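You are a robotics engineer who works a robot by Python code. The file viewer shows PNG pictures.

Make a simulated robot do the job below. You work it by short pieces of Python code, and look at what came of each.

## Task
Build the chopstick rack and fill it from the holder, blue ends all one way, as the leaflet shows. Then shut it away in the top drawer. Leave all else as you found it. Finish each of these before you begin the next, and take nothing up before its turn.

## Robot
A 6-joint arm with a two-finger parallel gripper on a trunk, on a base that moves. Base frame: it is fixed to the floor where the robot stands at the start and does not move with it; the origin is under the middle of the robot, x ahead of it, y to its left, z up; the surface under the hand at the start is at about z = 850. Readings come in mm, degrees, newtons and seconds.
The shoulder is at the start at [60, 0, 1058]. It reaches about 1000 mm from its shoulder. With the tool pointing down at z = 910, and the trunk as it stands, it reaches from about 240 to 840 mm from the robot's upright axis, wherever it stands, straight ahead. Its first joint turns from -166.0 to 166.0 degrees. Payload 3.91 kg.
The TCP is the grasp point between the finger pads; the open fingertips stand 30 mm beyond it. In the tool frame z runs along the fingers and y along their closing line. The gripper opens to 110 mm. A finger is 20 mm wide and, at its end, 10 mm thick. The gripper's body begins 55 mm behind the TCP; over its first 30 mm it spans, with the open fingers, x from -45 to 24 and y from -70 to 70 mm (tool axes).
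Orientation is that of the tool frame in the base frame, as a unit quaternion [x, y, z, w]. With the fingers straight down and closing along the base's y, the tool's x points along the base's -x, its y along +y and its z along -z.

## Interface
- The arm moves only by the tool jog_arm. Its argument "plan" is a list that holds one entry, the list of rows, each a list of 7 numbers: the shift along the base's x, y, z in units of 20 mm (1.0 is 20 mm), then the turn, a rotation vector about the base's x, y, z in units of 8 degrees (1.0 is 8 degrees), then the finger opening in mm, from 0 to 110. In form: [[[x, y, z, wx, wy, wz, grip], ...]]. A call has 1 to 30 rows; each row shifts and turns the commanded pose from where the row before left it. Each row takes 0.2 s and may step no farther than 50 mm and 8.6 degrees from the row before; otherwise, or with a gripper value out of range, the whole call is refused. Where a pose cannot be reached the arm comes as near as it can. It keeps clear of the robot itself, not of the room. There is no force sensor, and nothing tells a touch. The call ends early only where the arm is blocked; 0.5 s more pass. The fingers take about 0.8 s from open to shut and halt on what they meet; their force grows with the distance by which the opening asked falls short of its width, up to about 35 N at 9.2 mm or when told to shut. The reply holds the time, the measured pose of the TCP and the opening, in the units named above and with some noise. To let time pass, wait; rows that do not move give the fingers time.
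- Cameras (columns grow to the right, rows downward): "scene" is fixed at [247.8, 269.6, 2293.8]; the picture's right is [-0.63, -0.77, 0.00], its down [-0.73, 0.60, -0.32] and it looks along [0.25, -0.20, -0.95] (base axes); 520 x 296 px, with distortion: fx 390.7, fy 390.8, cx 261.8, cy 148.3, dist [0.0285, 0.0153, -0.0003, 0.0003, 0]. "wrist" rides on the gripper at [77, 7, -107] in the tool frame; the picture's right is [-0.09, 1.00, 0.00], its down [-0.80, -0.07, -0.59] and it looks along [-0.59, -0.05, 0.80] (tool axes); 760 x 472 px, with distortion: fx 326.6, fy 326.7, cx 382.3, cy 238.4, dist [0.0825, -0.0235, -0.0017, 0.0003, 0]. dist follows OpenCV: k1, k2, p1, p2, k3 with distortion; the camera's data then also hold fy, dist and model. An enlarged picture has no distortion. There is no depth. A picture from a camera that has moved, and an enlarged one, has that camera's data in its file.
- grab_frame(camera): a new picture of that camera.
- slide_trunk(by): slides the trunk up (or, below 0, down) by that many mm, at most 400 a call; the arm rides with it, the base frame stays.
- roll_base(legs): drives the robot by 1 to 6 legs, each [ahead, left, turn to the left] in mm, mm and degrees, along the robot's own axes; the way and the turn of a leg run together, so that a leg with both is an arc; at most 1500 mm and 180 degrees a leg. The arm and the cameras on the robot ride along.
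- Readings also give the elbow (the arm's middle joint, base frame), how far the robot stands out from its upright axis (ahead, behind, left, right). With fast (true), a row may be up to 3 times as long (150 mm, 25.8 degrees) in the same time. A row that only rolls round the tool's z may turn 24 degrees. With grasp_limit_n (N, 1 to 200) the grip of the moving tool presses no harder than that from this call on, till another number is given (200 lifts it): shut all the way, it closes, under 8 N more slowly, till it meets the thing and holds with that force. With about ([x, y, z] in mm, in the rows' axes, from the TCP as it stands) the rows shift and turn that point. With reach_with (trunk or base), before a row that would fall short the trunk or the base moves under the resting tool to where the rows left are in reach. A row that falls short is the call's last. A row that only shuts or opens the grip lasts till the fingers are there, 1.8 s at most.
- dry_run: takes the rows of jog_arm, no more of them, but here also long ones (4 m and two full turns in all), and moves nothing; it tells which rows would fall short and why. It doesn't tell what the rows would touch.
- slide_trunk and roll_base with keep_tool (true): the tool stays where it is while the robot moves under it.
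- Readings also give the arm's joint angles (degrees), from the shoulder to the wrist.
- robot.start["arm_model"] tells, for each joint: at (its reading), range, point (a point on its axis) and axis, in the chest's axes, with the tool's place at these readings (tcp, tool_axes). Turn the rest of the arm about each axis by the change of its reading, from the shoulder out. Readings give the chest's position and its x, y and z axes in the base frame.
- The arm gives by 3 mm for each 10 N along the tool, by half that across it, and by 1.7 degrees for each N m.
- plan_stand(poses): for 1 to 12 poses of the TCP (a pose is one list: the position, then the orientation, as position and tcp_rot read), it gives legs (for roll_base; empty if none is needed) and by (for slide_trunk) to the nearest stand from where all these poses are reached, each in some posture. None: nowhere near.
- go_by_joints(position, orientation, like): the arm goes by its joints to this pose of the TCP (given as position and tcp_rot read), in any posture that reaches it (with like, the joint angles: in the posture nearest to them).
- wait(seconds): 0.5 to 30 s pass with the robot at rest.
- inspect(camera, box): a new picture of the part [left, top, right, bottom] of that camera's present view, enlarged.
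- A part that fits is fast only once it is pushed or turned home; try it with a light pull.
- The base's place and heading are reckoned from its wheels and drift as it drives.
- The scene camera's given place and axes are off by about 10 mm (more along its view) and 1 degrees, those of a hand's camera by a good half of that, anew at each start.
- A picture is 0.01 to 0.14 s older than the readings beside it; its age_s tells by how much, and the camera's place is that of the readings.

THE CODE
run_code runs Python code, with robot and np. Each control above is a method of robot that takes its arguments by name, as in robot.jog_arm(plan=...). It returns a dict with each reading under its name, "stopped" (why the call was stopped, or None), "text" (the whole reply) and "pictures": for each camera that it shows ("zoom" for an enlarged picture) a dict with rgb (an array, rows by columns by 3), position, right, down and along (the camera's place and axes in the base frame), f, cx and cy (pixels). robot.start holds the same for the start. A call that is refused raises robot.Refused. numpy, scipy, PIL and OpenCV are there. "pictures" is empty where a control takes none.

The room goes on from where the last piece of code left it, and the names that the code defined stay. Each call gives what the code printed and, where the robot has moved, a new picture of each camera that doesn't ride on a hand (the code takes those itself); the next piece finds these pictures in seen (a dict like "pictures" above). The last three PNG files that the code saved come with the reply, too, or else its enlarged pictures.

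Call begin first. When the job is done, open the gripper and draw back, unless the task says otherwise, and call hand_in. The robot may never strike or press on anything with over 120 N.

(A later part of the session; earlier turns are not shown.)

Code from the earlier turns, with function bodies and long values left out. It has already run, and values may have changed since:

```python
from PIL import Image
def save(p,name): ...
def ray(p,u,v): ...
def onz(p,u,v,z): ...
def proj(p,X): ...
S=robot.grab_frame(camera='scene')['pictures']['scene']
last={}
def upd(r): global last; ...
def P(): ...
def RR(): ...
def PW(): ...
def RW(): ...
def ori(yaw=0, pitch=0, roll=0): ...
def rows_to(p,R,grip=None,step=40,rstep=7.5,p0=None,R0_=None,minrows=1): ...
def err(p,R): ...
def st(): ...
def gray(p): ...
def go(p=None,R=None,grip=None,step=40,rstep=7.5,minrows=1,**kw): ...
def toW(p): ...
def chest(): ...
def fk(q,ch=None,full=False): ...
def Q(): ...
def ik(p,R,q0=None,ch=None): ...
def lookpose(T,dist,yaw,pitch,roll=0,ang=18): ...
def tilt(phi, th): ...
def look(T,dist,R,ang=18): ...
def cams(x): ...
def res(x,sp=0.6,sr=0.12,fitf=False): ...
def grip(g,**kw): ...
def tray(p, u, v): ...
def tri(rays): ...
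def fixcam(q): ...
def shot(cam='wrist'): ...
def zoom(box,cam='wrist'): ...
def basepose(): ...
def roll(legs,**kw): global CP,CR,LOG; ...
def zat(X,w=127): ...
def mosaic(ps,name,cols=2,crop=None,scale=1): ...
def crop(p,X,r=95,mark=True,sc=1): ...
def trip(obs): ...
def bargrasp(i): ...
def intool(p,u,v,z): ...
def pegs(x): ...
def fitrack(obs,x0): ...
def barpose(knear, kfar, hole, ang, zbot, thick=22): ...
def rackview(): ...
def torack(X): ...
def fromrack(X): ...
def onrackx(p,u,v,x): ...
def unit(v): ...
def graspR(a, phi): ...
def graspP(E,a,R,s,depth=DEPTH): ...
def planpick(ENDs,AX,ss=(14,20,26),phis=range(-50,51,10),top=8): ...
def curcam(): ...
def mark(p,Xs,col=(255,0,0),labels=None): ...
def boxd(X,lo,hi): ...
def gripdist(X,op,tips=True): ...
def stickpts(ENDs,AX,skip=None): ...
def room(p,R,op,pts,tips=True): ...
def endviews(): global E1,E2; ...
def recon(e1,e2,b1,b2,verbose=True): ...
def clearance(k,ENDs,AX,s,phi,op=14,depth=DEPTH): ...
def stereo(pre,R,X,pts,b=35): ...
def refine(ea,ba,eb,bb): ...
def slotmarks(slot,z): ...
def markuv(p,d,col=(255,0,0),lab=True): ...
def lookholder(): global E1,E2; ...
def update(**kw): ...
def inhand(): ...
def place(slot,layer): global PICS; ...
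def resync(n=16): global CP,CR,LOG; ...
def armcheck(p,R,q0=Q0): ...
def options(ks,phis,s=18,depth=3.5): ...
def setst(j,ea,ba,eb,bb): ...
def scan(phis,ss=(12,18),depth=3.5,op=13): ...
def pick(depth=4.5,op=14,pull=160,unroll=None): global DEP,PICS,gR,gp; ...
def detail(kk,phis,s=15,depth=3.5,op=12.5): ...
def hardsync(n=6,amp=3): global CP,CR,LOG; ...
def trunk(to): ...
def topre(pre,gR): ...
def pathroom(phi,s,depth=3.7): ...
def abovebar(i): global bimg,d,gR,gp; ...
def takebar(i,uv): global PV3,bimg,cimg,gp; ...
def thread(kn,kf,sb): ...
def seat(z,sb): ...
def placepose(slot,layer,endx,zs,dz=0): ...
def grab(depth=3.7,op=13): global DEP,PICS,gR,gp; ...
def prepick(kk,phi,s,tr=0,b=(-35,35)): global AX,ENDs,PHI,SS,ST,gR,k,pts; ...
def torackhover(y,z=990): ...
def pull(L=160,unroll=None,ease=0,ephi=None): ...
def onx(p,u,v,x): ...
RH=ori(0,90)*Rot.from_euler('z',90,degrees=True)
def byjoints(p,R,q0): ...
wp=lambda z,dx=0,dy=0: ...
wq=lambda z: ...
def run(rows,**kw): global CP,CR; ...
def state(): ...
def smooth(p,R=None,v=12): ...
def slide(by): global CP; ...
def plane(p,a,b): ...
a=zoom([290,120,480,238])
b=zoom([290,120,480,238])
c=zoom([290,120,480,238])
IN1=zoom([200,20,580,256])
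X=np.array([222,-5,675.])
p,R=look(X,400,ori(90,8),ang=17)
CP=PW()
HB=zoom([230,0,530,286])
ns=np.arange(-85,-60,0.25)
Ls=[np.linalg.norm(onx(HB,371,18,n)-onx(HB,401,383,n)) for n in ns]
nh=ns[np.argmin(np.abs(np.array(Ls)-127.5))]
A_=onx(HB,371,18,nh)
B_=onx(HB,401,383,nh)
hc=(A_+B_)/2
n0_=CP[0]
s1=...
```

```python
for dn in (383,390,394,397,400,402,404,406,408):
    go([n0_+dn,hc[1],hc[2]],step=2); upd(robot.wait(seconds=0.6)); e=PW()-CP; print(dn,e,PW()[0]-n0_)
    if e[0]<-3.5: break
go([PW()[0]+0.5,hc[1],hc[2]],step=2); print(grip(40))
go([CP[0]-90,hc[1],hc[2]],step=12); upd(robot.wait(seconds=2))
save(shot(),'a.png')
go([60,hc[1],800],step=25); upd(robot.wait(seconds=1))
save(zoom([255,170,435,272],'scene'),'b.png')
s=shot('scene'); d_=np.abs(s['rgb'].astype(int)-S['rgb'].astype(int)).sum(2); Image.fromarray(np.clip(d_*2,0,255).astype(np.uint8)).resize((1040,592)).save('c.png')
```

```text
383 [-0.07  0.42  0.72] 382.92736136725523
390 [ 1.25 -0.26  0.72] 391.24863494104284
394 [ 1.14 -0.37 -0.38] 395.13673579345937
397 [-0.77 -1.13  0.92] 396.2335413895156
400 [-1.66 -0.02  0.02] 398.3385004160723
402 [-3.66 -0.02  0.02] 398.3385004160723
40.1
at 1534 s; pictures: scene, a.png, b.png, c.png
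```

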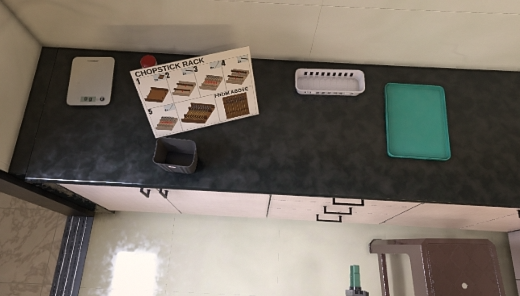

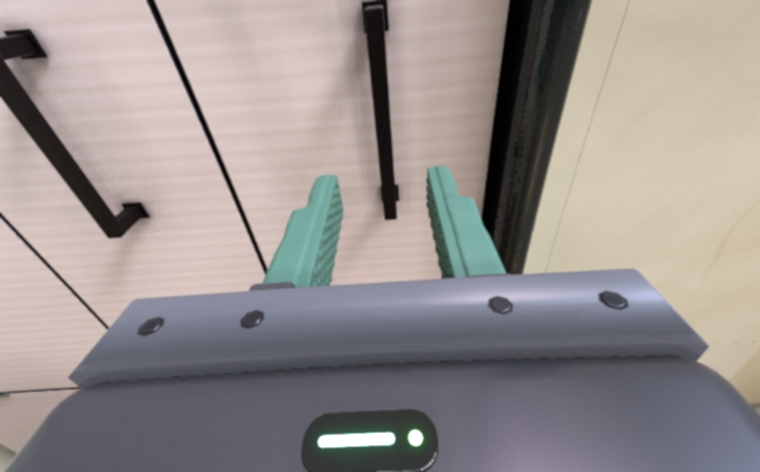

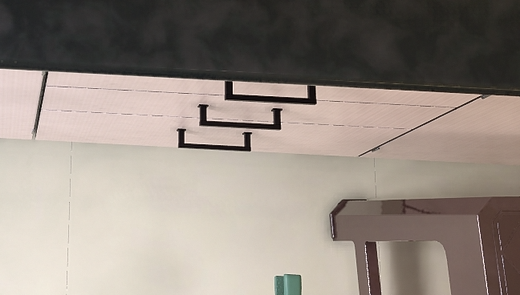

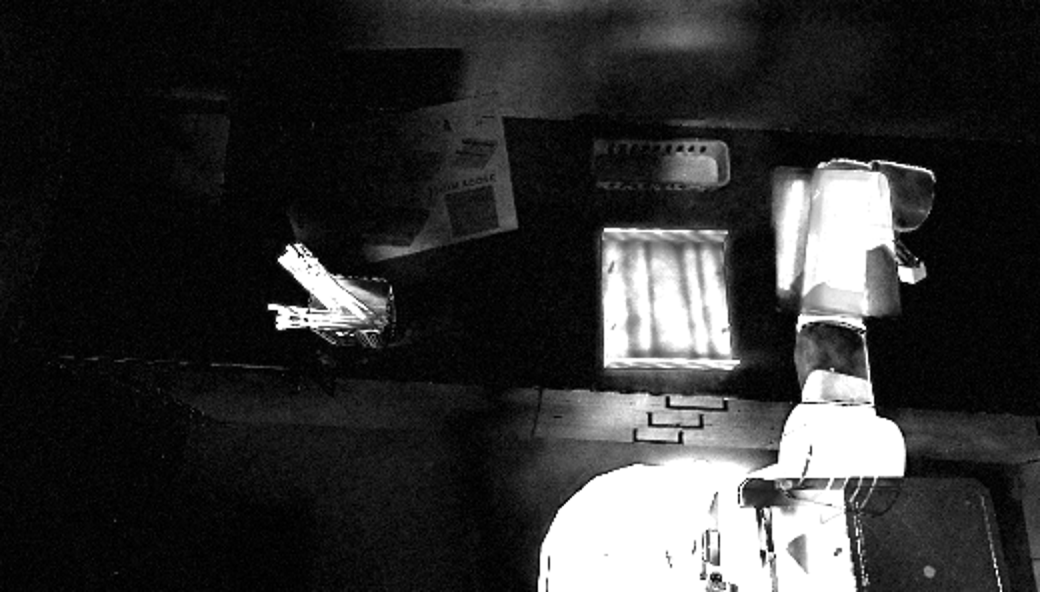

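```python
go([0,0,900],grip=110,step=25); upd(robot.wait(seconds=1)); print(PW(),last['grip_width'])
save(zoom([125,115,215,180],'scene'),'a.png')
```

```text
[ -1.    -0.24 899.9 ] 110.2
at 1536 s; pictures: scene, a.png
```

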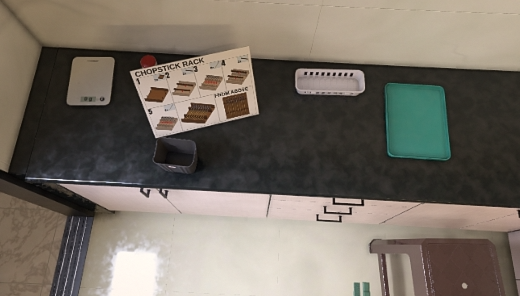

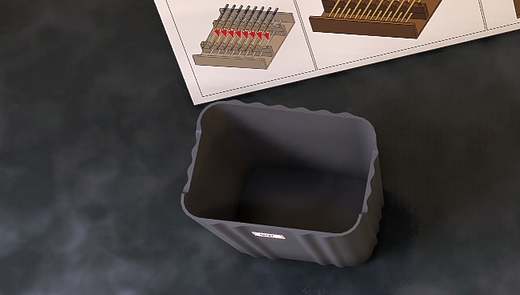

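Request:
hand_in()

```text
Handed in.
```

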